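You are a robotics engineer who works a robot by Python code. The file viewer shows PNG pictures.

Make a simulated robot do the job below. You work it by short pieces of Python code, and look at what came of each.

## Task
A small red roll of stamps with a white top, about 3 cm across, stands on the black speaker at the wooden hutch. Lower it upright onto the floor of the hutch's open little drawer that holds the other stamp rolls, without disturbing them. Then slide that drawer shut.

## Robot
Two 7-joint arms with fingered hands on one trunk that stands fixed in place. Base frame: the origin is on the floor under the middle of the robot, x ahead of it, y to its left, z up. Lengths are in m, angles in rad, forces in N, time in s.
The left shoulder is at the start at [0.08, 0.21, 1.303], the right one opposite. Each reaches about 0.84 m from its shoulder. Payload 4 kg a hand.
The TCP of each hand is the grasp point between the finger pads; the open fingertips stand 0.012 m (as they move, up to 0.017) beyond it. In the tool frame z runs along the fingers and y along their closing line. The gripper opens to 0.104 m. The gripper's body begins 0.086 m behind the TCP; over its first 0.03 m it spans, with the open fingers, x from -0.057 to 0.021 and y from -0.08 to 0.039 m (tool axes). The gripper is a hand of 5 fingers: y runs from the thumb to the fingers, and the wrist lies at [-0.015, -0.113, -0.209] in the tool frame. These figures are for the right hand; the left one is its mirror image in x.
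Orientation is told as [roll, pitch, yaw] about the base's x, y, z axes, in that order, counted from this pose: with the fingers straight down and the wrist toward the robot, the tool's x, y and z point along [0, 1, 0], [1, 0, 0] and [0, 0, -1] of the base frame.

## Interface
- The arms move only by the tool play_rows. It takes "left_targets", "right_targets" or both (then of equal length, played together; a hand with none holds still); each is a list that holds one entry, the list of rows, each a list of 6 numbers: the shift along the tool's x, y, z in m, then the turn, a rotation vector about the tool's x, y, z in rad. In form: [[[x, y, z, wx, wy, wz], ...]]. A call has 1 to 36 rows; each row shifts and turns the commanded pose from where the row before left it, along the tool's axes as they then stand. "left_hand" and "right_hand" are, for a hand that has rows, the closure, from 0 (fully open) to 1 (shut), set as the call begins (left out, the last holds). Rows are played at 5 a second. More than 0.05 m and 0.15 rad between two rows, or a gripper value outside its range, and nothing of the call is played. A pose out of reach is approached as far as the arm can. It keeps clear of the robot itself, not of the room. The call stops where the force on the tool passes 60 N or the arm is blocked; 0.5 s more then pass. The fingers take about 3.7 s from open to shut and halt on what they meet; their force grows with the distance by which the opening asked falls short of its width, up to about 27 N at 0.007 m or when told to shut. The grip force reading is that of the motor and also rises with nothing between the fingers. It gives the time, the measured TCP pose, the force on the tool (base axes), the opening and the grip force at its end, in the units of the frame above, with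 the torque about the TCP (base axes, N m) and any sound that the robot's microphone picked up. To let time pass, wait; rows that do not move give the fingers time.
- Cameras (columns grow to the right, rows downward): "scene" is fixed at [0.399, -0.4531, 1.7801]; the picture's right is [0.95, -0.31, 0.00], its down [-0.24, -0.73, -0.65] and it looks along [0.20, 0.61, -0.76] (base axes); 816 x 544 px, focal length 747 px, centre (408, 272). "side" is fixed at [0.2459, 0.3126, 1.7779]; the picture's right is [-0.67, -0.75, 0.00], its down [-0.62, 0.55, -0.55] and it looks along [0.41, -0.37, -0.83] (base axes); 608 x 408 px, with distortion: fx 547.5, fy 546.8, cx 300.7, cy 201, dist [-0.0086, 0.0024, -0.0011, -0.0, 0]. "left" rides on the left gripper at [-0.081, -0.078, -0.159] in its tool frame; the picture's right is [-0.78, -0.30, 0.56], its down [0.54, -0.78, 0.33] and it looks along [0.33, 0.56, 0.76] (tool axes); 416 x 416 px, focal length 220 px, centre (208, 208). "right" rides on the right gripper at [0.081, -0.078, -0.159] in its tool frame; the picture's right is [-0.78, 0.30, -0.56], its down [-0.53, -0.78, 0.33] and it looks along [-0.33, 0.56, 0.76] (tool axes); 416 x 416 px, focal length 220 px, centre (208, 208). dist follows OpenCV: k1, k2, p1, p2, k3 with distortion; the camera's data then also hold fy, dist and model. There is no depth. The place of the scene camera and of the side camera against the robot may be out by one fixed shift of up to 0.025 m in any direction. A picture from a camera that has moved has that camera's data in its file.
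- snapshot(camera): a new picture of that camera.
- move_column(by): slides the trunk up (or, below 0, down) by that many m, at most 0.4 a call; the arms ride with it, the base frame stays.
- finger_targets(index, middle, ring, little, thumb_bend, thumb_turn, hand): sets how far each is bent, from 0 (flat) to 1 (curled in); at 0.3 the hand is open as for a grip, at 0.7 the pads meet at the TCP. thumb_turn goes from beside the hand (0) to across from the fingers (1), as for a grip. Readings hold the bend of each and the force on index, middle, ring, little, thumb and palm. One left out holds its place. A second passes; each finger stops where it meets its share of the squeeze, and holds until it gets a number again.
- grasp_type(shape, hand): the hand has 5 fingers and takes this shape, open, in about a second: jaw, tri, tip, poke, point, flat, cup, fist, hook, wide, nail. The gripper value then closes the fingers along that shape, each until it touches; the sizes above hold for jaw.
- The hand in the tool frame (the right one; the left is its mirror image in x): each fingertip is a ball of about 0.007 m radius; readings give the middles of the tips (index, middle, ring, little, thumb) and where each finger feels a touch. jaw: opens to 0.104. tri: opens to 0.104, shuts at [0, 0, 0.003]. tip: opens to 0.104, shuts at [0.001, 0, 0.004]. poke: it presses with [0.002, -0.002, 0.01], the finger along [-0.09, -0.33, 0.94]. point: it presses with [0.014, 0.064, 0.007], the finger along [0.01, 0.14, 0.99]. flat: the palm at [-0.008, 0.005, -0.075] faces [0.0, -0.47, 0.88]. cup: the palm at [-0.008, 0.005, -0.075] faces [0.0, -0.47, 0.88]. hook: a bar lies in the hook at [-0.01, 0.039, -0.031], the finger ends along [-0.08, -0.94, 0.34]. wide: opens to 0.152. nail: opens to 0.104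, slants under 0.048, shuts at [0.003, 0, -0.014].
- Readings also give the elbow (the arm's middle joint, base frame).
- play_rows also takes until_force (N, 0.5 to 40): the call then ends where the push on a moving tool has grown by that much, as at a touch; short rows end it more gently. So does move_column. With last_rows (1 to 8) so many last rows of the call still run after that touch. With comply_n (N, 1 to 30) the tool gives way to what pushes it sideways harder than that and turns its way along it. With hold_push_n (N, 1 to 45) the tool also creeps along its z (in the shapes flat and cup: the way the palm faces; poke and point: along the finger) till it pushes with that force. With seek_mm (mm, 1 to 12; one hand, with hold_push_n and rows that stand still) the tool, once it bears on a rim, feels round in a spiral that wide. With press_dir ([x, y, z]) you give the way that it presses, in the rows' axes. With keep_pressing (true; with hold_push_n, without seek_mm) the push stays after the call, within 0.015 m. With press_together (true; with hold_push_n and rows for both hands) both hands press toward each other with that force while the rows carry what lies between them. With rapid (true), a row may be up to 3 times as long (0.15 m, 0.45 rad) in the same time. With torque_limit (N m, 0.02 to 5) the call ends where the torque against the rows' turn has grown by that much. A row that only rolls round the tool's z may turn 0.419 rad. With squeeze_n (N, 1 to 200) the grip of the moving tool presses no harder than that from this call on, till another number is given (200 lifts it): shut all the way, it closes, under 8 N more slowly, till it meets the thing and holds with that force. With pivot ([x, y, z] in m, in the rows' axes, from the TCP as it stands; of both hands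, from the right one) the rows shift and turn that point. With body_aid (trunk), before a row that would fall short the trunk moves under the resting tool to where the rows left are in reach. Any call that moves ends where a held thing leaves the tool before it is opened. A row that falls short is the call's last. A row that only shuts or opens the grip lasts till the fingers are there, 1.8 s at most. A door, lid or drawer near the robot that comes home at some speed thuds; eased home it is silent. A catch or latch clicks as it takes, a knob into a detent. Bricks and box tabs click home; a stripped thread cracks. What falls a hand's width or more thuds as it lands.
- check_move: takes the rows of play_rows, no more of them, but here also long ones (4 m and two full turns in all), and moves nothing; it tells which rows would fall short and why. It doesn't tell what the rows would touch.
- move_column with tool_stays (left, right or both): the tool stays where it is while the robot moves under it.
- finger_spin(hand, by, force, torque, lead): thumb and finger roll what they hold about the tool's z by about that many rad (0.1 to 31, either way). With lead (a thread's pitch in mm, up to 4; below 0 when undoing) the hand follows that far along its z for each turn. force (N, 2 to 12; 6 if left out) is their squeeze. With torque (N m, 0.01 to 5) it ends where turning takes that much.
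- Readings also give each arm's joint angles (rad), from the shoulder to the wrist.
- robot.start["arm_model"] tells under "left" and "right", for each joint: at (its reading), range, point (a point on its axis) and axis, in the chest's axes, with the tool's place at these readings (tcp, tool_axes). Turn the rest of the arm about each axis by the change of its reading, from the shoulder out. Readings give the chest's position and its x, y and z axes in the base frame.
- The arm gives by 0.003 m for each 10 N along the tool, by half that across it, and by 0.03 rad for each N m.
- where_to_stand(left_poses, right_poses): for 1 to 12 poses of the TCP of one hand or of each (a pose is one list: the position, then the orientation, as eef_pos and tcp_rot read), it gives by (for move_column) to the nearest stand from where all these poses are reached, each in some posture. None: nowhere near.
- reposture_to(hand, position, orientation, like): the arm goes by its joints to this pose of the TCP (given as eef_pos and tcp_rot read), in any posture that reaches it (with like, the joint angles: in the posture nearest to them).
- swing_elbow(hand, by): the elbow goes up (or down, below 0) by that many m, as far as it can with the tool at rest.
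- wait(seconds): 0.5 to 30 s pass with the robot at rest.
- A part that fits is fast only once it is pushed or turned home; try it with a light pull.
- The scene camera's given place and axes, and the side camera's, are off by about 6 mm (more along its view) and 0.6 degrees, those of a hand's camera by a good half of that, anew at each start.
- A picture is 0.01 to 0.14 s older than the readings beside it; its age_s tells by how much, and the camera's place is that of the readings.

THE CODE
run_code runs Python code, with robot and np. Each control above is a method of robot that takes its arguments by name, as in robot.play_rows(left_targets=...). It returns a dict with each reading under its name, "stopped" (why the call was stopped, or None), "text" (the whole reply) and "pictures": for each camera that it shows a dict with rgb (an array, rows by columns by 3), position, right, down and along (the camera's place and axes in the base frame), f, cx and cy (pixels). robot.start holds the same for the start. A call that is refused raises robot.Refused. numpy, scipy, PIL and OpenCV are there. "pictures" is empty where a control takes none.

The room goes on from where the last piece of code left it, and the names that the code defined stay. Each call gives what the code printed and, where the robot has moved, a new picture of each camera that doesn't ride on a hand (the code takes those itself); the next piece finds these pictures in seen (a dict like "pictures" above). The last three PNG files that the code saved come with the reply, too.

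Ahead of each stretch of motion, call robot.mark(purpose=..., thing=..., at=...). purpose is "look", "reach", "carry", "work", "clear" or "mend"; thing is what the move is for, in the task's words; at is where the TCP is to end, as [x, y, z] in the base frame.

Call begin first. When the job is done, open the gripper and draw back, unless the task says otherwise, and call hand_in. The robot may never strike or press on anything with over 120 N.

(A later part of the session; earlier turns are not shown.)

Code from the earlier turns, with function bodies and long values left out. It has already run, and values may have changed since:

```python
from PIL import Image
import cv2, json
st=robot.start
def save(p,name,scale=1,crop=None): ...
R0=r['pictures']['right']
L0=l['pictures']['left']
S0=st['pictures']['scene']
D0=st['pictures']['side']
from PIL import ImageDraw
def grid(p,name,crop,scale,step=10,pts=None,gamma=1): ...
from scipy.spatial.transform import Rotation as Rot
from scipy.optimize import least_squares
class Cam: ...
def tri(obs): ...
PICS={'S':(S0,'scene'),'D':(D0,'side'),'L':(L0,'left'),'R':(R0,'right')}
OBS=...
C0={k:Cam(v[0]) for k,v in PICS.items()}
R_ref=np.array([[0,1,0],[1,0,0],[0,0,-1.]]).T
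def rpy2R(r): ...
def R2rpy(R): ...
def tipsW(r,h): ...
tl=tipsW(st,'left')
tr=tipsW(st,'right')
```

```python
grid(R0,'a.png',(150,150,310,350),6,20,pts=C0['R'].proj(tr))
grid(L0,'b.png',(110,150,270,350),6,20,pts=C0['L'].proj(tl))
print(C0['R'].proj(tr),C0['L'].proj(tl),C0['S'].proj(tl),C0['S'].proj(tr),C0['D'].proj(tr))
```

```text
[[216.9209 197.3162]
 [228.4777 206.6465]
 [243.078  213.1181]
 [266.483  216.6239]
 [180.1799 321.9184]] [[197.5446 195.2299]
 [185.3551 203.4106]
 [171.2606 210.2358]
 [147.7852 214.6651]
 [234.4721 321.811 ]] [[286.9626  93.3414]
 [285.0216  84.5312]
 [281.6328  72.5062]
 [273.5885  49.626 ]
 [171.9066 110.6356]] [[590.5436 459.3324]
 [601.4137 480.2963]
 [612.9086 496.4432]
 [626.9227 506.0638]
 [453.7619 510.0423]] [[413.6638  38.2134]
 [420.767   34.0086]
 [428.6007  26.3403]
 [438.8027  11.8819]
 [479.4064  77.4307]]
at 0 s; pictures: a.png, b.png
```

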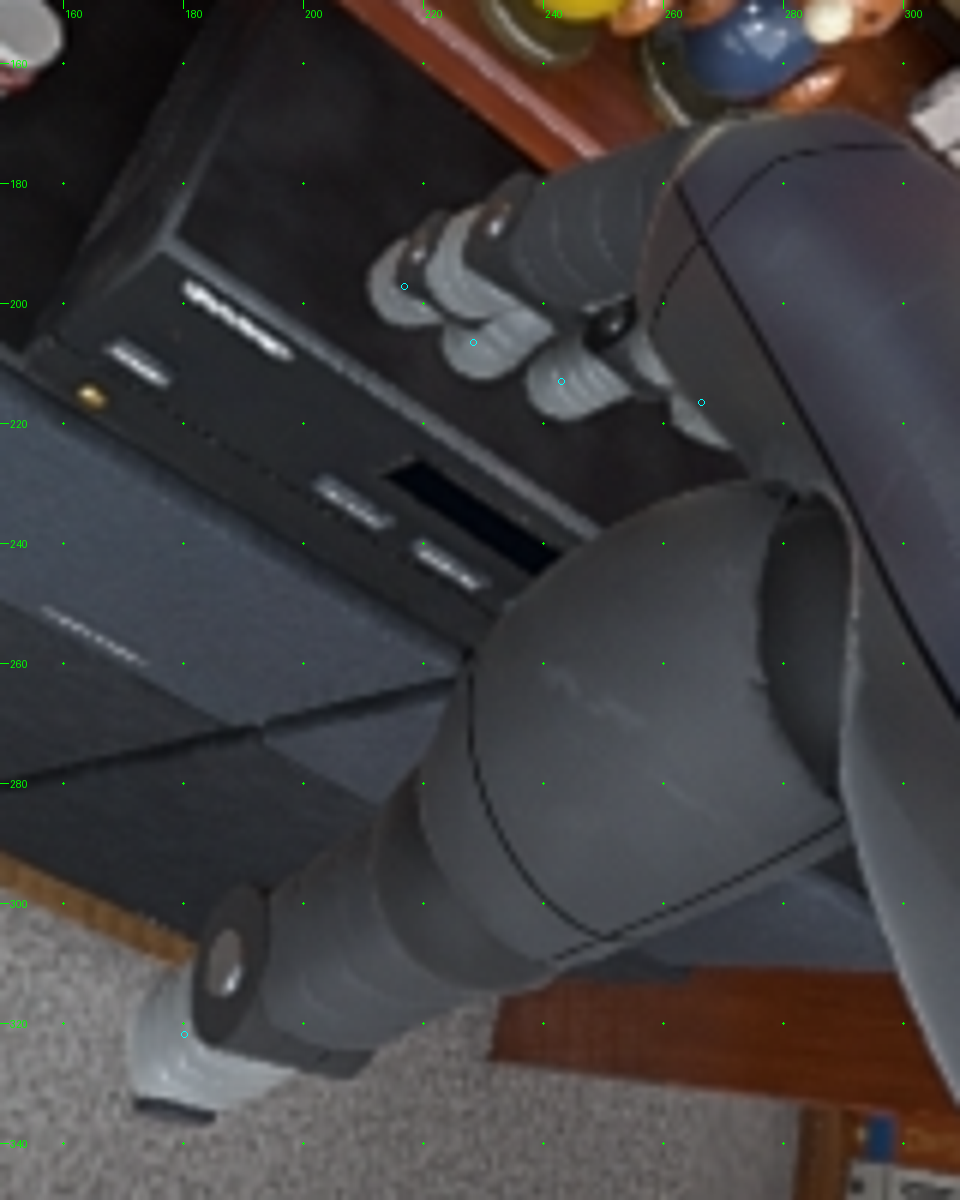

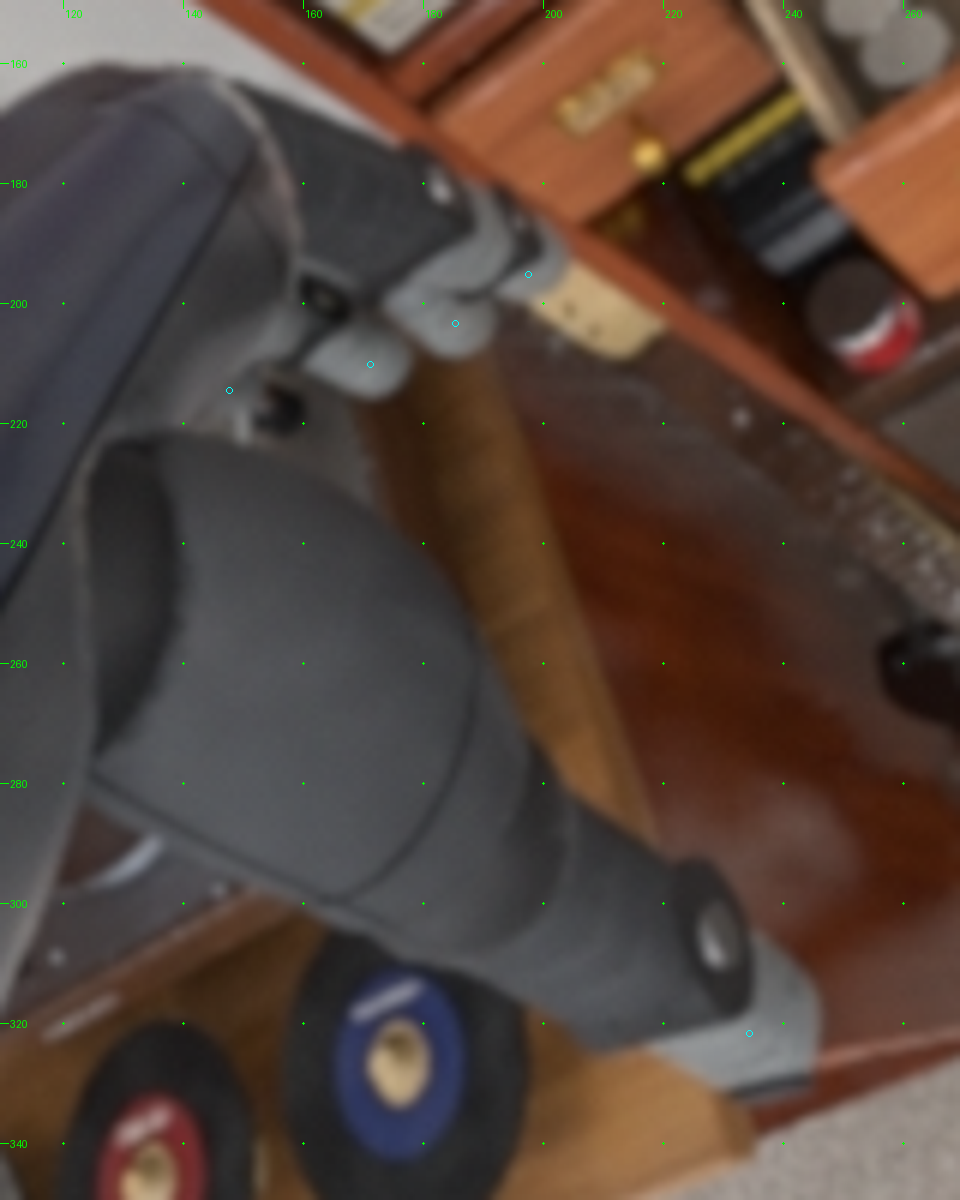

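```python
KN=[('R',tr[0],(217.5,197)),('R',tr[1],(229.5,206)),('R',tr[2],(244,212.5)),('R',tr[4],(181.5,323)),
    ('L',tl[0],(197.5,193.5)),('L',tl[1],(185.3,202.5)),('L',tl[2],(171.2,209)),('L',tl[4],(236,320.5)),
    ('S',tl[0],(285.5,90.5)),('S',tl[4],(169.5,107)),('S',tr[4],(453,515)),('D',tr[0],(414.5,34.3)),('D',tr[4],(481,73.5))]
def bundle(PICS,OBS,KN):
    names=list(OBS); cams=['scene','side','left','right']
    C={k:Cam(v[0]) for k,v in PICS.items()}
    X0=[tri([(C[k],uv) for k,uv in OBS[n].items()])[0] for n in names]
    def mk(x): 
        D={c:x[6*i:6*i+6] for i,c in enumerate(cams)}
        return D,{k:Cam(v[0],D[v[1]]) for k,v in PICS.items()}
    def f(x):
        D,C=mk(x); r=[]
        for c in cams:
            s=(.012,.008) if c in('scene','side') else (.003,.005)
            r+=list(D[c][:3]/s[0])+list(D[c][3:]/s[1])
        for i,n in enumerate(names):
            for k,uv in OBS[n].items(): r+=list((C[k].proj(x[24+3*i:27+3*i])-uv)/.6)
        for k,X,uv in KN: r+=list((C[k].proj(X)-uv)/1.8)
        return np.array(r)
    s=least_squares(f,np.r_[np.zeros(24),np.ravel(X0)],loss='soft_l1',x_scale=.01)
    D,C=mk(s.x); P={n:s.x[24+3*i:27+3*i] for i,n in enumerate(names)}
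    return D,C,P
DC,C,P=bundle(PICS,OBS,KN)
print(DC)
for n in P: print(n,P[n],[np.round(C[k].proj(P[n])-uv,1) for k,uv in OBS[n].items()])
def T(**o):
    return tri([(C[k],uv) for k,uv in o.items()])
print('front top R',T(S=(437,280),D=(267,203),L=(302.5,139)))
print('front top L',T(S=(404,212),L=(245,177)))
print('front bottom R',T(S=(430,331),L=(314,167)))
print('shelf left front top',T(S=(631,317),R=(129.5,77)))
print('spk corner',T(D=(303,163),R=(103,183)))
print('amp bottom corner',T(D=(346,129),R=(153.5,209)))
print('hook',T(D=(317,184),R=(78,197),L=(371,119)))
print('knobM',C['L'].atz((291,186.3),P['knobR'][2]))
```

```text
{'scene': array([ 0.0014,  0.0059,  0.0125,  0.0077, -0.0016, -0.0006]), 'side': array([ 0.0004,  0.0047, -0.0013, -0.0017, -0.0024, -0.003 ]), 'left': array([-0.0005,  0.0013,  0.0012, -0.0007,  0.0017,  0.0005]), 'right': array([-0.0008, -0.0001, -0.0001,  0.0004, -0.0001, -0.0001])}
roll [ 0.8514 -0.1739  0.9476] [array([ 0.1, -0.3]), array([0.2, 0.4]), array([ 0.4, -0.1]), array([-0.2,  0.5])]
knobR [ 0.7107 -0.0051  1.0451] [array([-0. ,  0.2]), array([ 0.1, -0.2]), array([-0.4,  0. ]), array([-0.1, -0. ])]
knobL [0.7106 0.2502 1.0466] [array([-0.2,  0.1]), array([-0.2,  0.1]), array([ 0.2, -0.5])]
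A [0.6744 0.1407 1.0489] [array([ 0.1, -0.1]), array([0.2, 0.3]), array([-0.1, -0.2])]
B [0.7072 0.1423 1.0477] [array([-0.1,  0.1]), array([-0.2, -0.1]), array([ 0.1, -0.1])]
C [0.785  0.1423 1.0488] [array([0.2, 0.3]), array([-0.5, -0.3]), array([0.1, 0. ])]
Dk [0.7455 0.1022 1.0483] [array([-0.1, -0.3]), array([-0.2,  0.1]), array([-0.2,  0.2])]
jack [ 0.7218 -0.2697  0.9493] [array([-0., -0.]), array([-0.,  0.])]
ampc [ 0.727  -0.2436  1.0569] [array([ 0.2, -0. ]), array([-0.2, -0.5]), array([0. , 0.1])]
divb [ 0.7517 -0.0882  0.9894] [array([-0.5,  0.4]), array([ 0., -0.]), array([-0.1, -1.1]), array([-0.8,  0. ])]
eye [ 0.8127 -0.155   1.2733] [array([-0. , -0.1]), array([0. , 0.1])]
collar [ 0.8013 -0.1554  1.2077] [array([-0.1,  0.3]), array([ 0.3, -0.4]), array([-0.2,  0.1])]
labR [ 0.7326 -0.0056  1.0655] [array([ 0.4, -0.7]), array([0.2, 0.1]), array([0.3, 0.3]), array([-0.1,  0.3])]
labL [0.7324 0.2504 1.0656] [array([ 0.2, -0.3]), array([ 0.1, -0. ]), array([0.5, 0.5])]
labM [0.5936 0.1225 1.0661] [array([ 0.2, -0.3]), array([0.5, 0.3])]
front top R (array([0.6024, 0.0628, 1.1109]), [array([-0.5,  0.2]), array([-0.6, -0.6]), array([0.3, 0.2])])
front top L (array([0.6031, 0.1816, 1.1117]), [array([ 1.3, -1.9]), array([1.3, 0.8])])
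front bottom R (array([0.5973, 0.0634, 1.0144]), [array([ 0.2, -0.2]), array([0.2, 0.1])])
shelf left front top (array([ 0.751 , -0.0911,  1.1736]), [array([-0. ,  0.1]), array([-0., -0.])])
spk corner (array([ 0.7264, -0.1214,  0.922 ]), [array([0.6, 0.7]), array([ 0.4, -0.8])])
amp bottom corner (array([ 0.7341, -0.2441,  0.9245]), [array([0., 0.]), array([ 0., -0.])])
hook (array([ 0.6659, -0.1022,  0.9357]), [array([ 0.5, -0.1]), array([ 0.4, -1.3]), array([0.5, 0.8])])
knobM [0.5713 0.1227 1.0451]
at 0 s; pictures: none, as the robot has not moved
```

```python
def line3(k1,a,b,k2,c,d):
    n2=np.cross(C[k2].ray(c),C[k2].ray(d))
    return [C[k1].atplane(u,C[k2].t,n2) for u in (a,b)]
grid(S0,'a.png',(390,180,570,340),7,10,gamma=.8)
grid(D0,'b.png',(130,135,280,260),8,10,gamma=.8)
grid(L0,'c.png',(215,90,325,205),10,10,gamma=.8)
```

```text
at 0 s; pictures: a.png, b.png, c.png
```

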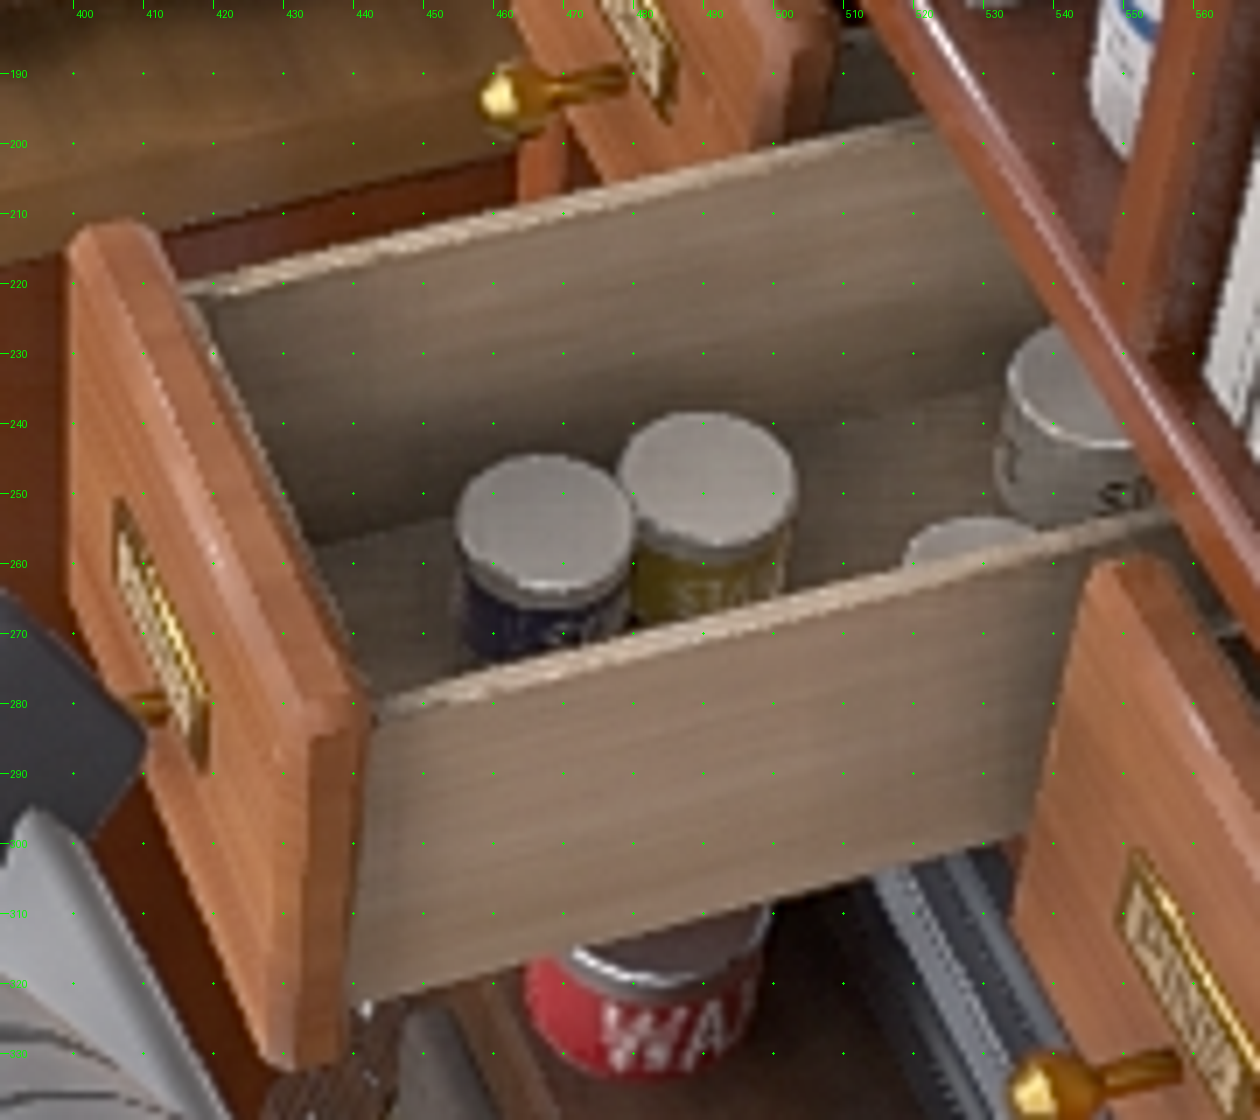

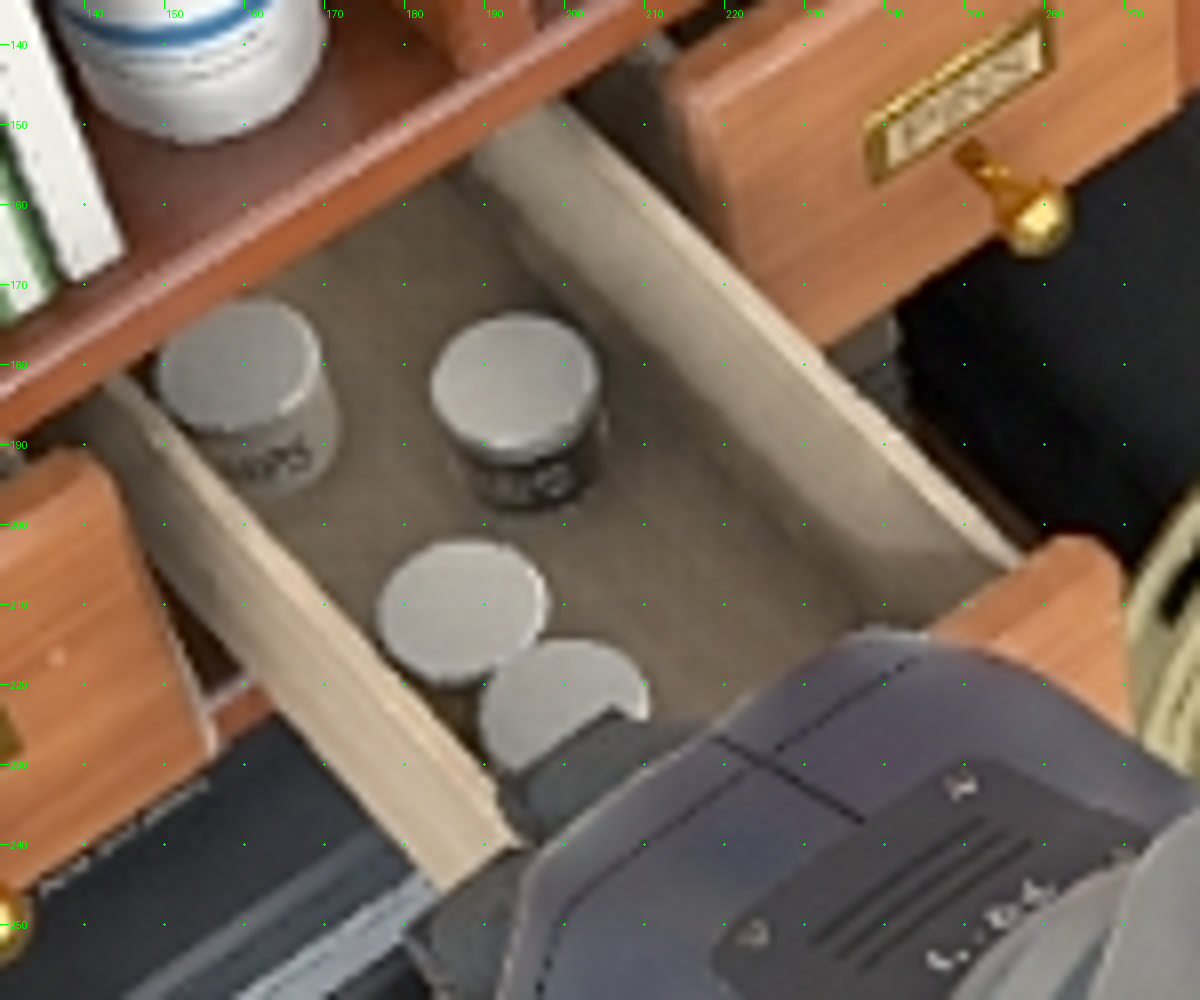

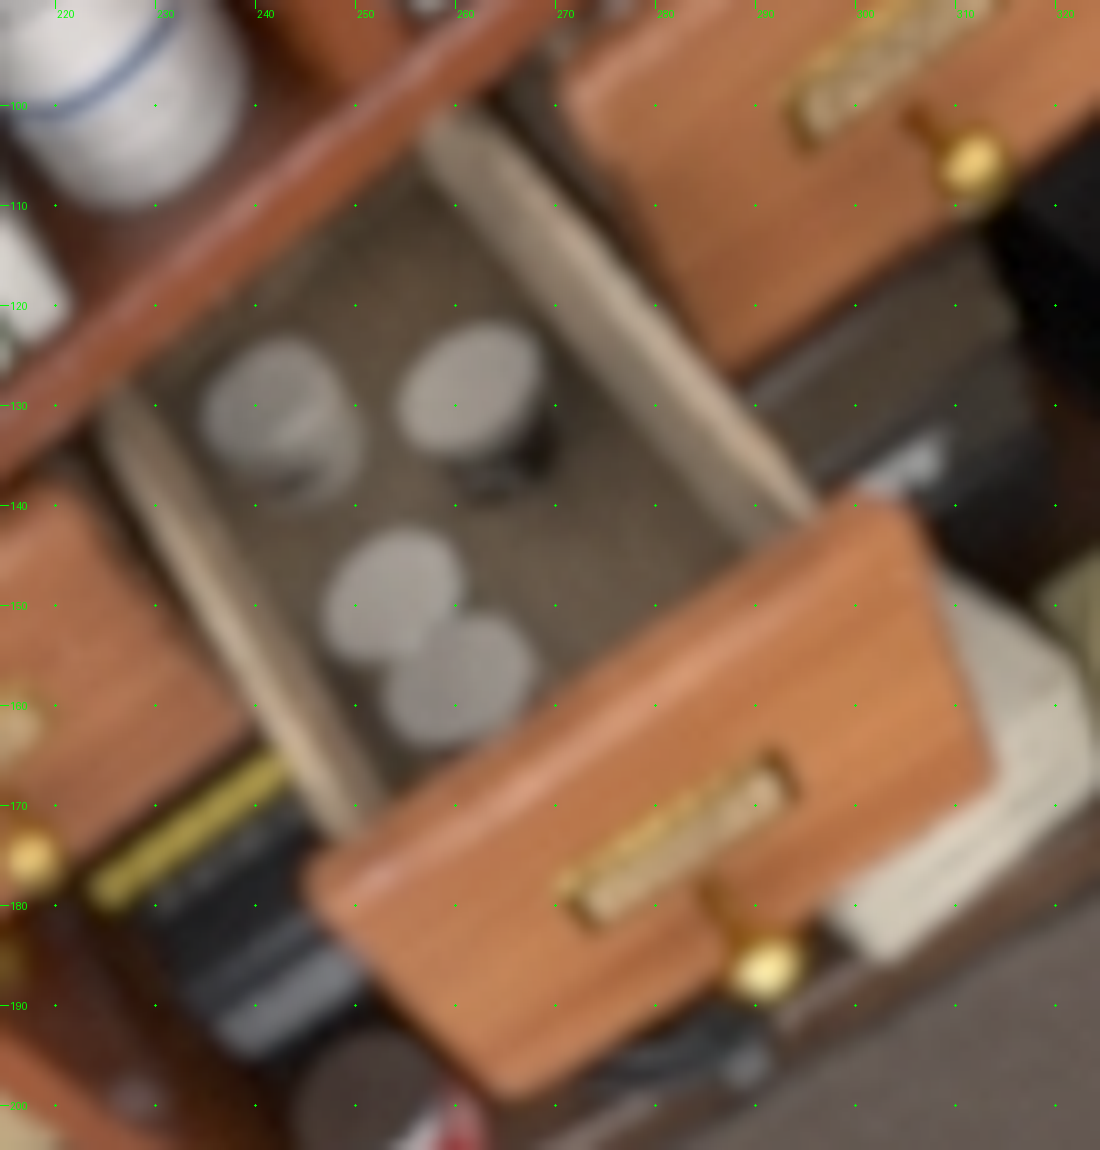

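```python
def px(crop,scale,X,Y): return (crop[0]+X/scale-.5,crop[1]+Y/scale-.5)
s=lambda X,Y:px((390,180),7,X,Y); d=lambda X,Y:px((130,135),8,X,Y); l_=lambda X,Y:px((215,90),10,X,Y)
print('right wall top',line3('S',s(385,706),s(1100,532),'D',d(600,152),d(1010,555)))
print('left wall top',line3('S',s(195,293),s(880,130),'D',d(150,415),d(490,795)))
print('right wall bottom',[C['S'].atplane(u,(0,.066,0),(0,1,0)) for u in (s(352,1005),s(1020,835))])
print('left floor edge',[C['S'].atplane(u,(0,.175,0),(0,1,0)) for u in (s(315,547),s(1000,392))])
print('inner front',[C['S'].atz(u,1.095) for u in (s(205,320),s(350,650))])
print('front top edges',[C['S'].atz(u,1.111) for u in (s(160,240),s(368,700),s(85,240),s(312,720))])
print('hutch rail',line3('S',s(930,25),s(1250,490),'D',d(20,380),d(600,10)))
# roll diameter
for n,k,w in (('A','S',25.5),('B','S',25.5),('roll','S',30),('Dk','D',21)):
    print(n,w*((P[n]-C[k].t)@C[k].M[:,2])/C[k].fx)
# cable coil
print('coil right',T(R=(123.5,224),L=(410,103),D=(348,170)))
print('coil left',T(R=(33,177),L=(324,157),D=(271,213)))
for uv in [(33,177),(45,173),(60,175),(75,180),(90,188),(105,198),(118,211),(123,224),(110,227),(80,216),(50,200)]:
    print(uv,C['R'].atplane(uv,(.68,0,0),(1,0,0)))
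print('shelf edge',line3('S',(673,381),(773,533),'D',(281,69),(392,1)))
print('upper shelf edge',[C['S'].atplane(u,(.751,0,0),(1,0,0)) for u in ((560,20),(680,170),(815,330))])
```

```text
right wall top [array([0.6156, 0.0708, 1.0967]), array([0.7467, 0.071 , 1.0948])]
left wall top [array([0.6162, 0.1728, 1.0961]), array([0.7494, 0.173 , 1.0966])]
right wall bottom [array([0.6105, 0.066 , 1.0215]), array([0.74  , 0.066 , 1.0196])]
left floor edge [array([0.642 , 0.175 , 1.0163]), array([0.7859, 0.175 , 1.0125])]
inner front [array([0.6161, 0.1668, 1.095 ]), array([0.6147, 0.0856, 1.095 ])]
front top edges [array([0.6096, 0.1733, 1.111 ]), array([0.6088, 0.0618, 1.111 ]), array([0.597 , 0.1774, 1.111 ]), array([0.5986, 0.0606, 1.111 ])]
hutch rail [array([0.7575, 0.1751, 1.1186]), array([0.7715, 0.0661, 1.1022])]
A 0.032948503796201636
B 0.03323845952888416
roll 0.03544775304808686
Dk 0.03426090150442904
coil right (array([ 0.6862, -0.208 ,  0.868 ]), [array([-0.2,  0.2]), array([0.1, 0.6]), array([-0.3, -0.9])])
coil left (array([ 0.6843, -0.0029,  0.8853]), [array([ 0.8, -5.8]), array([ 4. , -4.1]), array([0.8, 8.4])])
(33, 177) [ 0.68   -0.0035  0.8663]
(45, 173) [ 0.68   -0.0283  0.9169]
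(60, 175) [ 0.68   -0.0563  0.9448]
(75, 180) [ 0.68   -0.0838  0.9598]
(90, 188) [ 0.68   -0.1129  0.9631]
(105, 198) [ 0.68   -0.1448  0.9585]
(118, 211) [ 0.68   -0.1793  0.9351]
(123, 224) [ 0.68   -0.2058  0.8843]
(110, 227) [ 0.68   -0.1875  0.8231]
(80, 216) [ 0.68   -0.1139  0.7877]
(50, 200) [ 0.68   -0.0393  0.7869]
shelf edge [array([ 0.7615, -0.1613,  1.1564]), array([ 0.763 , -0.3161,  1.1552])]
upper shelf edge [array([0.751 , 0.1398, 1.3686]), array([ 0.751 , -0.085 ,  1.3622]), array([ 0.751 , -0.2532,  1.3627])]
at 0 s; pictures: none, as the robot has not moved
```

```python
print('rec blue',T(S=(258,156),L=(176,326)),'rec red',T(S=(240,93),L=(134,346)))
print('desk corner',T(S=(224,242),L=(235,341)))
def ori(th,ph,ps):
    # ph: lean of wrist to +y about the closing line, th: fingers forward, ps: yaw (degrees)
    return rpy2R(np.radians([-ph,-th,ps]))
WR=np.array([-.015,-.113,-.209])
print(ori(15,30,0)@WR)
roll=np.array([.8514,-.174,.938])
for th,ph,ps in [(10,25,25),(12,28,30),(15,28,30),(18,28,30),(22,28,30),(10,35,35),(5,40,40),(0,45,48)]:
    R=ori(th,ph,ps); w=roll+R@WR
    r=robot.where_to_stand(right_poses=[list(roll)+list(R2rpy(R))])
    print(th,ph,ps,w,np.hypot(w[0]-.08,w[1]+.21),r['text'])
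```

```text
rec blue (array([0.4651, 0.6284, 0.8722]), [array([ 0.1, -0.1]), array([0.1, 0.1])]) rec red (array([0.465 , 0.812 , 0.8829]), [array([-0.1,  0.2]), array([-0.1, -0.1])])
desk corner (array([0.3711, 0.4657, 0.8398]), [array([-0.2,  0.1]), array([-0.1, -0.1])])
[-0.1579  0.0915  0.1528]
10 25 25 [ 0.6882 -0.1677  1.1112] 0.6096233610330779 by: None
12 28 30 [ 0.6787 -0.1757  1.1019] 0.599727994161691 by: None
15 28 30 [ 0.6715 -0.1799  1.0938] 0.5922621946960368 by: None
18 28 30 [ 0.6646 -0.1838  1.0853] 0.5852070328058714 by: None
22 28 30 [ 0.6561 -0.1888  1.0733] 0.5764670079994731 by: None
10 35 35 [ 0.673  -0.1676  1.0955] 0.594468050713373 by: None
5 40 40 [ 0.6749 -0.1618  1.0973] 0.5968185407355716 by: None
0 45 48 [ 0.6738 -0.1662  1.0964] 0.595458780888532 by: None
at 0 s; pictures: scene, side
```

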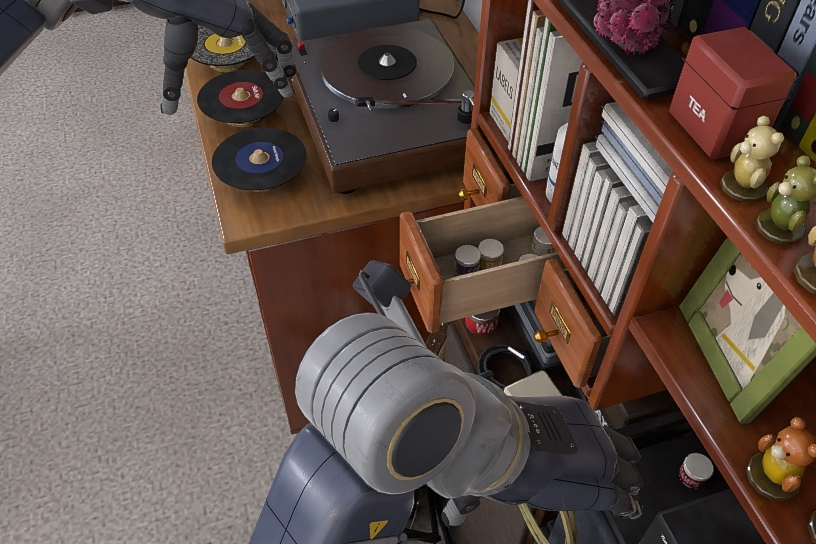

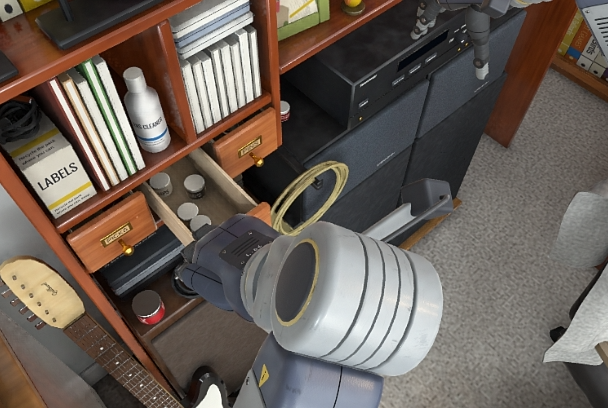

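```python
for th,ph,ps in [(25,0,0),(30,0,0),(35,0,0),(40,0,0),(50,0,0),(60,0,0),(30,28,28),(40,28,25),(20,45,40),(0,60,55),(0,70,58),(30,-30,-30),(0,-70,-60),(0,-90,-60)]:
    R=ori(th,ph,ps); w=roll+R@WR
    r=robot.where_to_stand(right_poses=[list(roll)+list(R2rpy(R))])
    print(th,ph,ps,w,round(np.hypot(w[0]-.08,w[1]+.21),4),r['text'])
def rel(p0,R0,p1,R1): return list(R0.T@(np.array(p1)-p0))+list(Rot.from_matrix(R0.T@R1).as_rotvec())
p0=np.array(st['right_eef_pos']);Rr0=rpy2R(st['right_tcp_rot'])
for a in [(15,28,30),(40,0,0)]:
    r=robot.check_move(right_targets=[[rel(p0,Rr0,roll,ori(*a))]]); print(r['text'])
```

```text
25 0 0 [ 0.6607 -0.189   1.0797] 0.581 by: None
30 0 0 [ 0.649  -0.189   1.0625] 0.5694 by: None
35 0 0 [ 0.639  -0.189   1.0444] 0.5594 by: -0.2
40 0 0 [ 0.6305 -0.189   1.0255] 0.5509 by: -0.2
50 0 0 [ 0.6187 -0.189   0.9858] 0.5391 by: -0.3
60 0 0 [ 0.6139 -0.189   0.9446] 0.5343 by: -0.3
30 28 28 [ 0.6406 -0.19    1.0474] 0.5609 by: -0.2
40 28 25 [ 0.6255 -0.1857  1.0121] 0.546 by: -0.3
20 45 40 [ 0.6404 -0.172   1.0482] 0.5617 by: -0.2
0 60 55 [ 0.6445 -0.167   1.0555] 0.5661 by: -0.2
0 70 58 [ 0.6293 -0.1685  1.0236] 0.5509 by: -0.3
30 -30 -30 [ 0.6328 -0.1834  1.0318] 0.5534 by: -0.2
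0 -70 -60 [ 0.6204 -0.1769  0.9954] 0.5414 by: -0.3
0 -90 -60 [ 0.6139 -0.1806  0.923 ] 0.5347 by: -0.4
right hand would fall short: row 1 (row 1: joint 4 at its end (1 is at the shoulder); short by 0.033 m and 0.052 rad; the last pose is in reach with the trunk moved by -0.1 m; with body_aid the robot looks for a place from which the rows are in reach)
right fingertips at the last pose, as now bent (base frame): [[0.899, -0.141, 0.95], [0.906, -0.154, 0.957], [0.91, -0.167, 0.968], [0.905, -0.175, 0.991], [0.802, -0.202, 0.923]]
right hand would fall short: row 1 (row 1: the arm is stretched; short by 0.032 m and 0.052 rad; the last pose is in reach with the trunk moved by -0.05 m; with body_aid the robot looks for a place from which the rows are in reach)
right fingertips at the last pose, as now bent (base frame): [[0.897, -0.167, 0.975], [0.899, -0.184, 0.975], [0.896, -0.201, 0.978], [0.882, -0.216, 0.991], [0.807, -0.173, 0.901]]
at 0 s; pictures: scene, side
```

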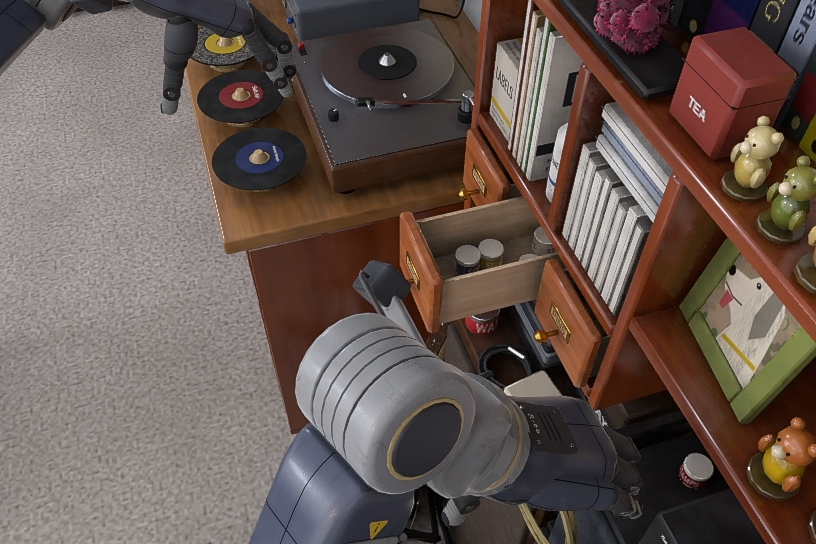

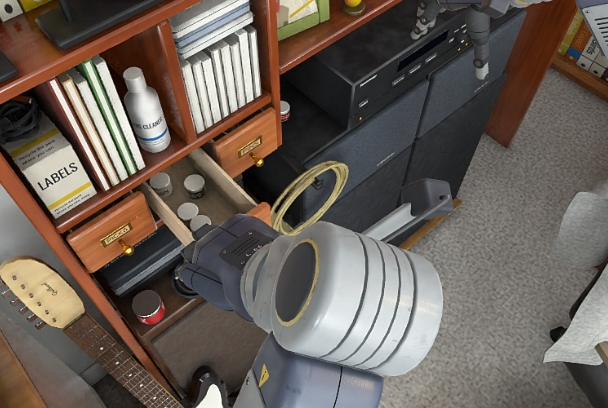

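```python
AM=st['arm_model']
def fk(q,h='right',chest=None,axes=None):
    m=AM[h]; R=np.eye(3); t=np.zeros(3); pts=[];ax=[]
    for i in range(7):
        p=np.array(m['point'][i]);a=np.array(m['axis'][i]);a=a/np.linalg.norm(a)
        pts.append(R@p+t);ax.append(R@a)
        Ri=Rot.from_rotvec(a*(q[i]-m['at'][i])).as_matrix()
        t=R@(p-Ri@p)+t;R=R@Ri
    c=np.array(st['chest position'] if chest is None else chest); A=np.array(st['chest axes'] if axes is None else axes).T
    return c+A@(R@np.array(m['tcp'])+t),A@R@np.array(m['tool_axes']).T,c+np.array(pts)@A.T,np.array(ax)@A.T
p,R,pts,ax=fk(st['right_joint angles']);print(p,R2rpy(R),pts)
print(np.linalg.norm(pts[3]-pts[1]),np.linalg.norm(pts[5]-pts[3]))
robot.mark(purpose='reach',thing='red roll of stamps',at=[.851,-.174,.938])
r=robot.grasp_type(shape='tip',hand='right');print(r['text']);last=r
def snap(c):
    p=robot.snapshot(camera=c)['pictures'][c]; return Cam(p,DC[c])
cr=snap('right');cd=snap('side');cs=snap('scene')
t=tipsW(r,'right')
grid(cr.rgb,'a.png',(140,130,416,416),4,20,pts=cr.proj(t),gamma=.8)
grid(cd.rgb,'b.png',(390,0,520,100),8,20,pts=cd.proj(t),gamma=.8)
grid(cs.rgb,'c.png',(420,380,680,544),4,20,pts=cs.proj(t),gamma=.8)
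```

```text
[ 0.557  -0.2488  1.2425] [-0.0001 -0.0021 -0.0002] [[ 0.0798 -0.2095  1.3736]
 [ 0.0797 -0.2095  1.3036]
 [ 0.1494 -0.2628  1.2833]
 [ 0.3014 -0.3952  1.2211]
 [ 0.3363 -0.3451  1.2979]
 [ 0.4431 -0.2636  1.4514]
 [ 0.4854 -0.2637  1.3956]]
0.3006848917641009 0.30075370630293946
time_s: 0.9
left_eef_pos: [0.4217, 0.2087, 1.305]
left_tcp_rot: [0.002, 0.004, -0.001]
left_wrist_force: [-0.6, -0.2, 0.9]
left_torque: [-0.02, 0.03, -0.01]
left_finger_gap: 0.1034
left_finger_force: 0.2
left_shape: jaw
left_bend: [0.3, 0.3, 0.3, 0.3, 0.3, 0.97]
left_finger forces: [0.1, 0.0, 0.0, 0.0, 0.0, 0.0]
left_fingertips: [[-0.006, 0.0582, 0.003], [0.0108, 0.0596, 0.0038], [0.0272, 0.0599, -0.0003], [0.0428, 0.0569, -0.0193], [0.0003, -0.0598, 0.0021]]
left_joint angles: [0.923, 1.721, -0.74, 1.929, 1.442, -1.944, 0.916]
left_elbow: [0.2463, 0.4578, 1.3338]
right_eef_pos: [0.5607, -0.2499, 1.2396]
right_tcp_rot: [0.0, 0.002, 0.0]
right_wrist_force: [0.5, -0.1, 0.5]
right_torque: [0.01, -0.01, -0.02]
right_finger_gap: 0.1033
right_finger_force: 0.0
right_shape: tip
right_bend: [0.31, 0.9, 0.92, 0.92, 0.3, 0.97]
right_finger forces: [0.0, 0.0, 0.0, 0.0, 0.2, 0.0]
right_fingertips: [[-0.0007, 0.0576, 0.0019], [-0.0091, -0.0039, -0.0415], [-0.0256, -0.0088, -0.0499], [-0.0362, -0.0088, -0.056], [0.0002, -0.0587, 0.0018]]
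right_joint angles: [0.651, 1.346, -0.688, 1.567, 0.831, -1.859, 0.429]
right_elbow: [0.3005, -0.3933, 1.2191]
trunk travel left (down, up): [-0.678, 0.162]
chest position: [0.0032, 0.0006, 1.3035]
chest axes: [[1.0, 0.0001, -0.0026], [-0.0001, 1.0, -0.0001], [0.0026, 0.0001, 1.0]]
at 1 s; pictures: scene, side, a.png, b.png, c.png
```

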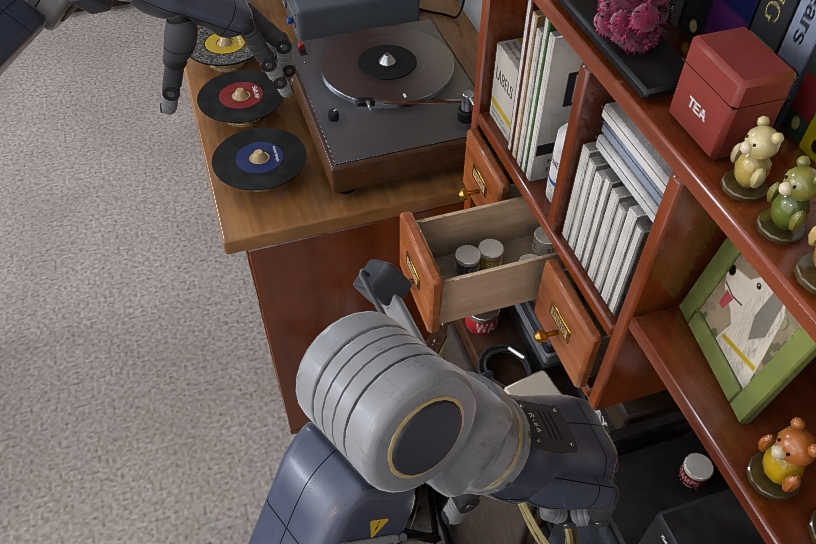

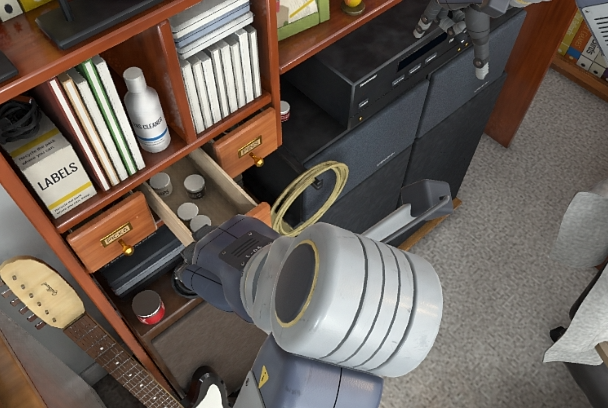

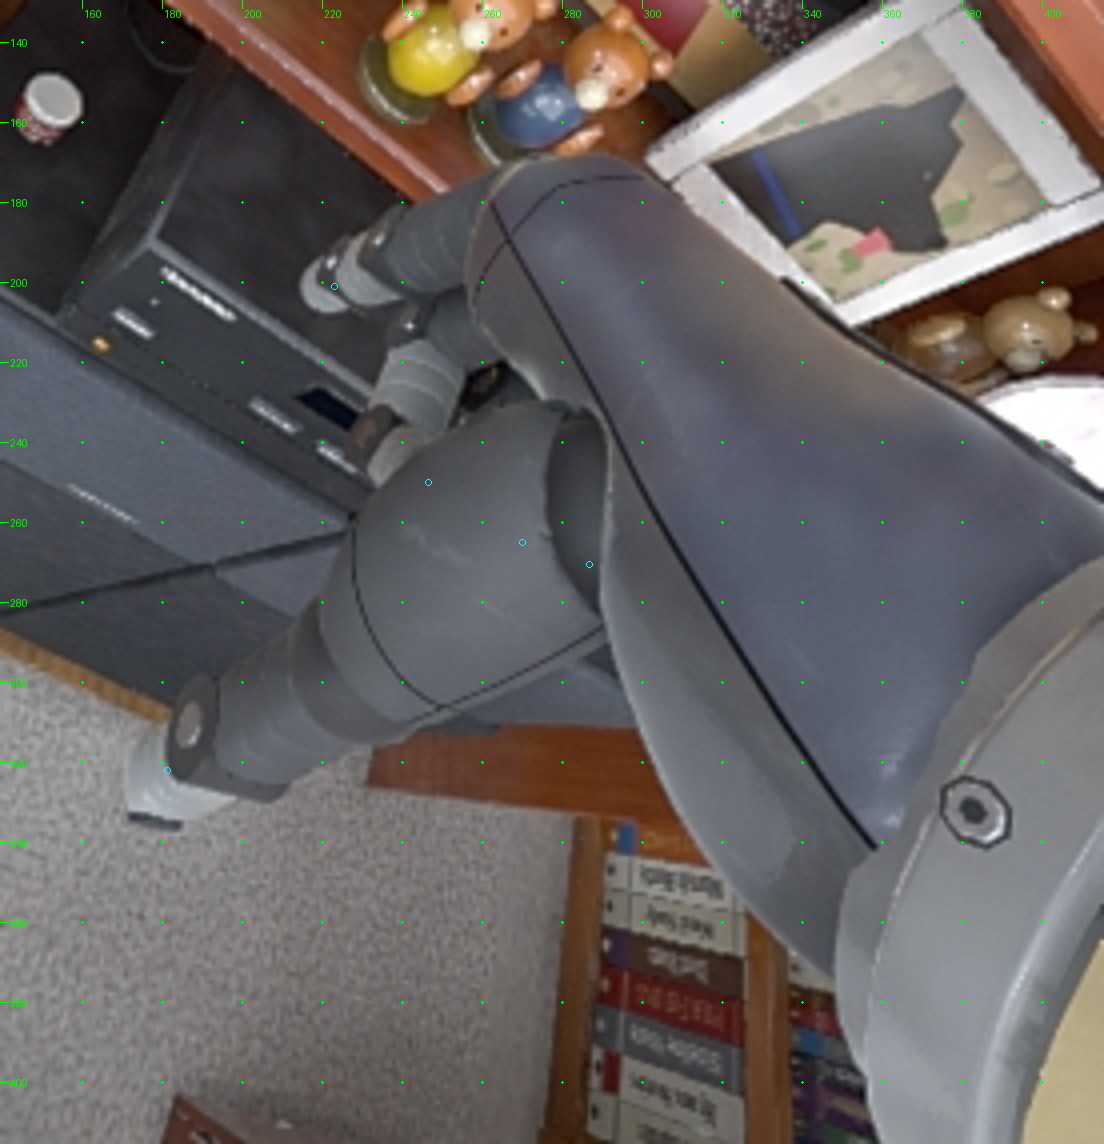

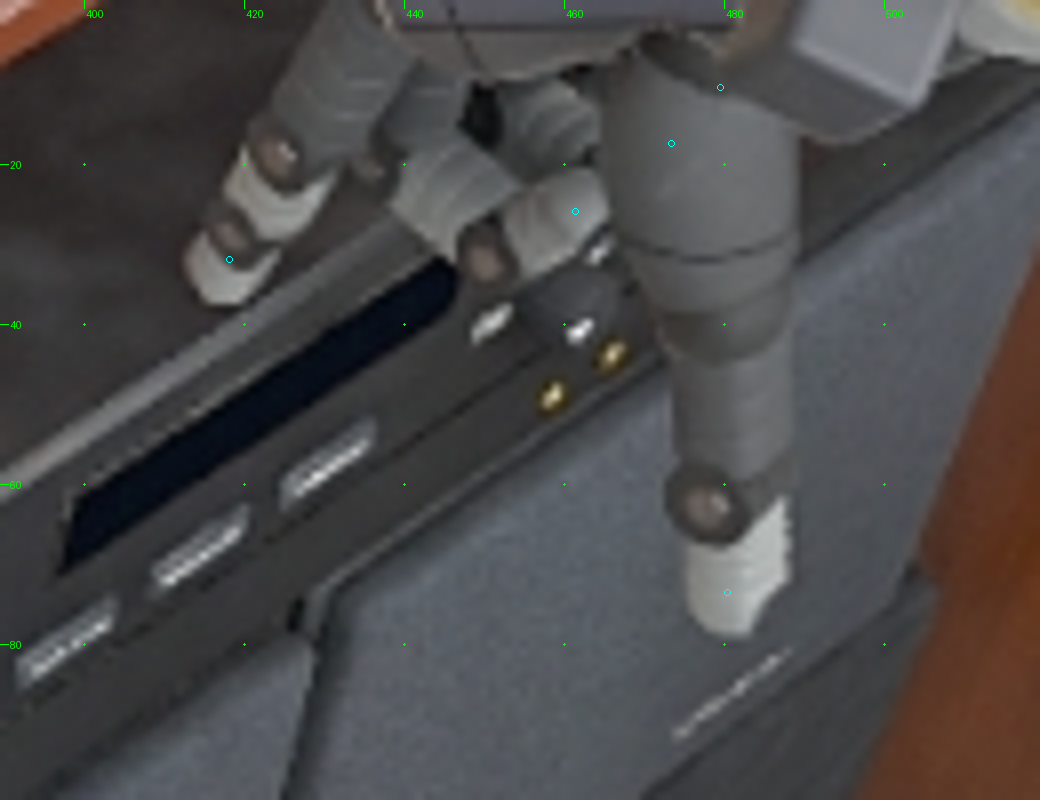

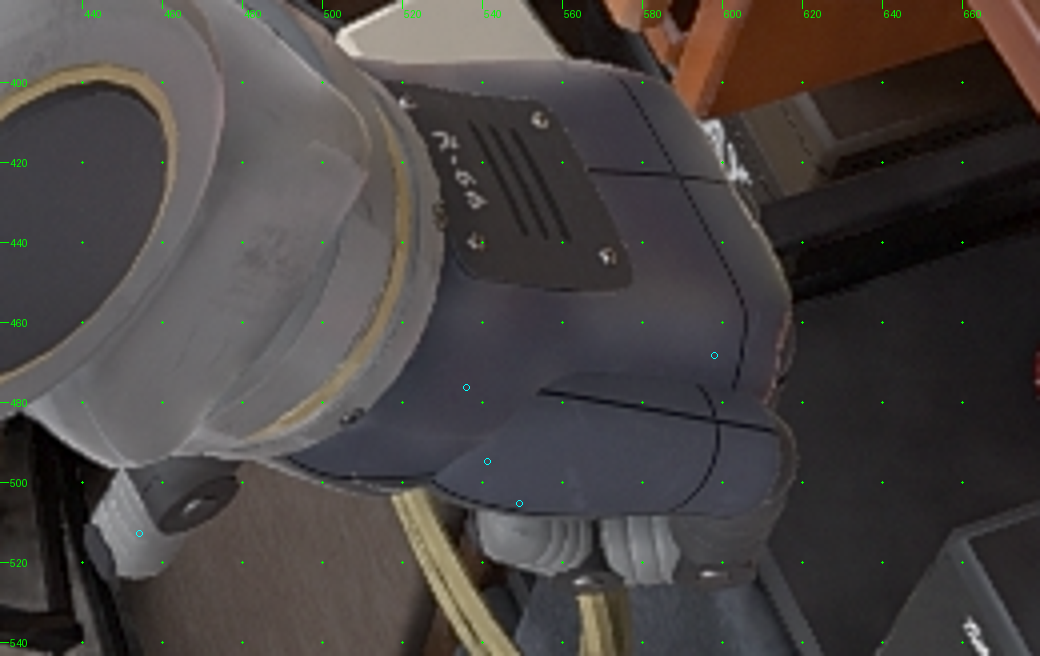

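```python
pT=np.array(last['right_eef_pos']);RT=rpy2R(last['right_tcp_rot'])
for n,a,b in [('iPIP',(233.5,189.3),(424,18.8)),('iDIP',(221.5,195),(418,29.5)),('mPIP',(242,210),(435.5,20)),('mDIP',(231,236),(450,32.3)),('tIP',(186.5,310),(477.5,62.5))]:
    X,e=tri([(cr,a),(cd,b)]);print(n,RT.T@(X-pT),e)
AXW=np.array([0,.605,.796])
def hand_caps(half=.058):
    # list of (a,b,ra,rb) tapered capsules in tool frame; half = tip centre offset
    k=(.058-half)/(.058-.024)
    iM=np.array([.010,.022,-.070]);iT=np.array([0,half,.003])
    iP=np.array([.005,.047-.012*k,-.036+.007*k]);iD=np.array([.002,.056-.023*k,-.013+.003*k])
    tB=np.array([.002,-.032,-.088]);tT=np.array([0,-half-.001,.002])
    tM=tB+(tT-tB)*.48+np.array([0,-.004*k,0]);tI=tB+(tT-tB)*.83+np.array([0,-.002*k,0])
    c=[('idx',iM,iP,.011,.009),('idx',iP,iD,.009,.008),('itip',iD,iT,.008,.007),
       ('thb',tB,tB+(tM-tB)*.5,.019,.018),('thb',tB+(tM-tB)*.5,tM,.018,.012),('thb',tM,tI,.011,.010),('ttip',tI,tT,.010,.008)]
    for M,Pp,D,Tt in [([-.010,.026,-.068],[-.010,.030,-.027],[-.009,.005,-.028],[-.009,-.004,-.0415]),
                     ([-.029,.022,-.070],[-.029,.024,-.031],[-.027,.000,-.035],[-.0256,-.009,-.05]),
                     ([-.046,.016,-.074],[-.044,.019,-.040],[-.040,-.001,-.043],[-.036,-.009,-.056])]:
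        c+=[('curl',M,Pp,.011,.009),('curl',Pp,D,.009,.008),('curl',D,Tt,.008,.007)]
    for x,x2 in [(.008,-.003),(-.010,-.010),(-.028,-.02),(-.043,-.028)]:
        c.append(('palm',[x,.020,-.078],[x2,-.035,-.108],.016,.022))
    c.append(('cuff',WR+AXW*.10,WR+AXW*.06,.036,.041))
    c.append(('wrist',WR+AXW*.06,WR,.041,.052))
    c.append(('cam',[.085,-.085,-.168],[.085,-.085,-.168],.024,.024))
    c.append(('cam',[.075,-.085,-.168],[.02,-.07,-.15],.012,.012))
    return [(n,np.array(a,float),np.array(b,float),ra,rb) for n,a,b,ra,rb in c]
def spheres(caps,step=.006):
    N=[];X=[];Rr=[]
    for n,a,b,ra,rb in caps:
        m=max(1,int(np.linalg.norm(b-a)/step))
        for s_ in np.linspace(0,1,m+1): N.append(n);X.append(a+(b-a)*s_);Rr.append(ra+(rb-ra)*s_)
    return np.array(N),np.array(X),np.array(Rr)
def overlay(cam,p,R,caps,name,crop,scale,mirror=False,gamma=.75):
    N,X,Rr=spheres(caps,.003)
    if mirror: X=X*[-1,1,1]
    W=p+X@R.T
    a=(255*(cam.rgb/255.)**gamma).astype(np.uint8)
    im=np.array(Image.fromarray(a).crop(crop).resize((int((crop[2]-crop[0])*scale),int((crop[3]-crop[1])*scale)),Image.BICUBIC))
    for grp,col in [(('idx','itip'),(0,255,0)),(('thb','ttip'),(255,255,0)),(('curl',),(0,255,255)),(('palm',),(255,0,255)),(('cuff','wrist','cam'),(255,100,0))]:
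        m=np.zeros(im.shape[:2],np.uint8)
        for n,w,r_ in zip(N,W,Rr):
            if n not in grp: continue
            v=w-cam.t;dist=np.linalg.norm(v)
            if dist<r_*1.3: continue
            v/=dist;e1=np.cross(v,[0.1,0.2,1]);e1/=np.linalg.norm(e1);e2=np.cross(v,e1)
            an=np.linspace(0,2*np.pi,24)[:,None];s_=r_/dist
            Q=cam.t+v*np.sqrt(1-s_*s_)+s_*(np.cos(an)*e1+np.sin(an)*e2)
            if ((Q-cam.t)@cam.M[:,2]).min()<.15: continue
            uv=(cam.proj(Q)-crop[:2]+.5)*scale
            cv2.fillConvexPoly(m,uv.astype(np.int32),255)
        cs_,_=cv2.findContours(m,cv2.RETR_LIST,cv2.CHAIN_APPROX_NONE);cv2.drawContours(im,cs_,-1,col,1)
    Image.fromarray(im).save(name)
overlay(cr,pT,RT,hand_caps(),'a.png',(140,130,416,416),3.5)
overlay(cd,pT,RT,hand_caps(),'b.png',(390,0,540,100),7)
overlay(cs,pT,RT,hand_caps(),'c.png',(240,240,680,544),2.5)
```

```text
iPIP [ 0.013   0.0434 -0.0361] [array([ 0.8, -0.5]), array([0.1, 0.6])]
iDIP [ 0.0098  0.0517 -0.0113] [array([ 0.3, -0.3]), array([0.1, 0.3])]
mPIP [-0.0046  0.0357 -0.0298] [array([ 0.5, -0.4]), array([0.1, 0.4])]
mDIP [-0.0003  0.006  -0.0298] [array([-0.3,  0.5]), array([-0.2, -0.3])]
tIP [ 0.0119 -0.0543 -0.0224] [array([0.1, 0.4]), array([-0.2, -0. ])]
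at 1 s; pictures: a.png, b.png, c.png
```

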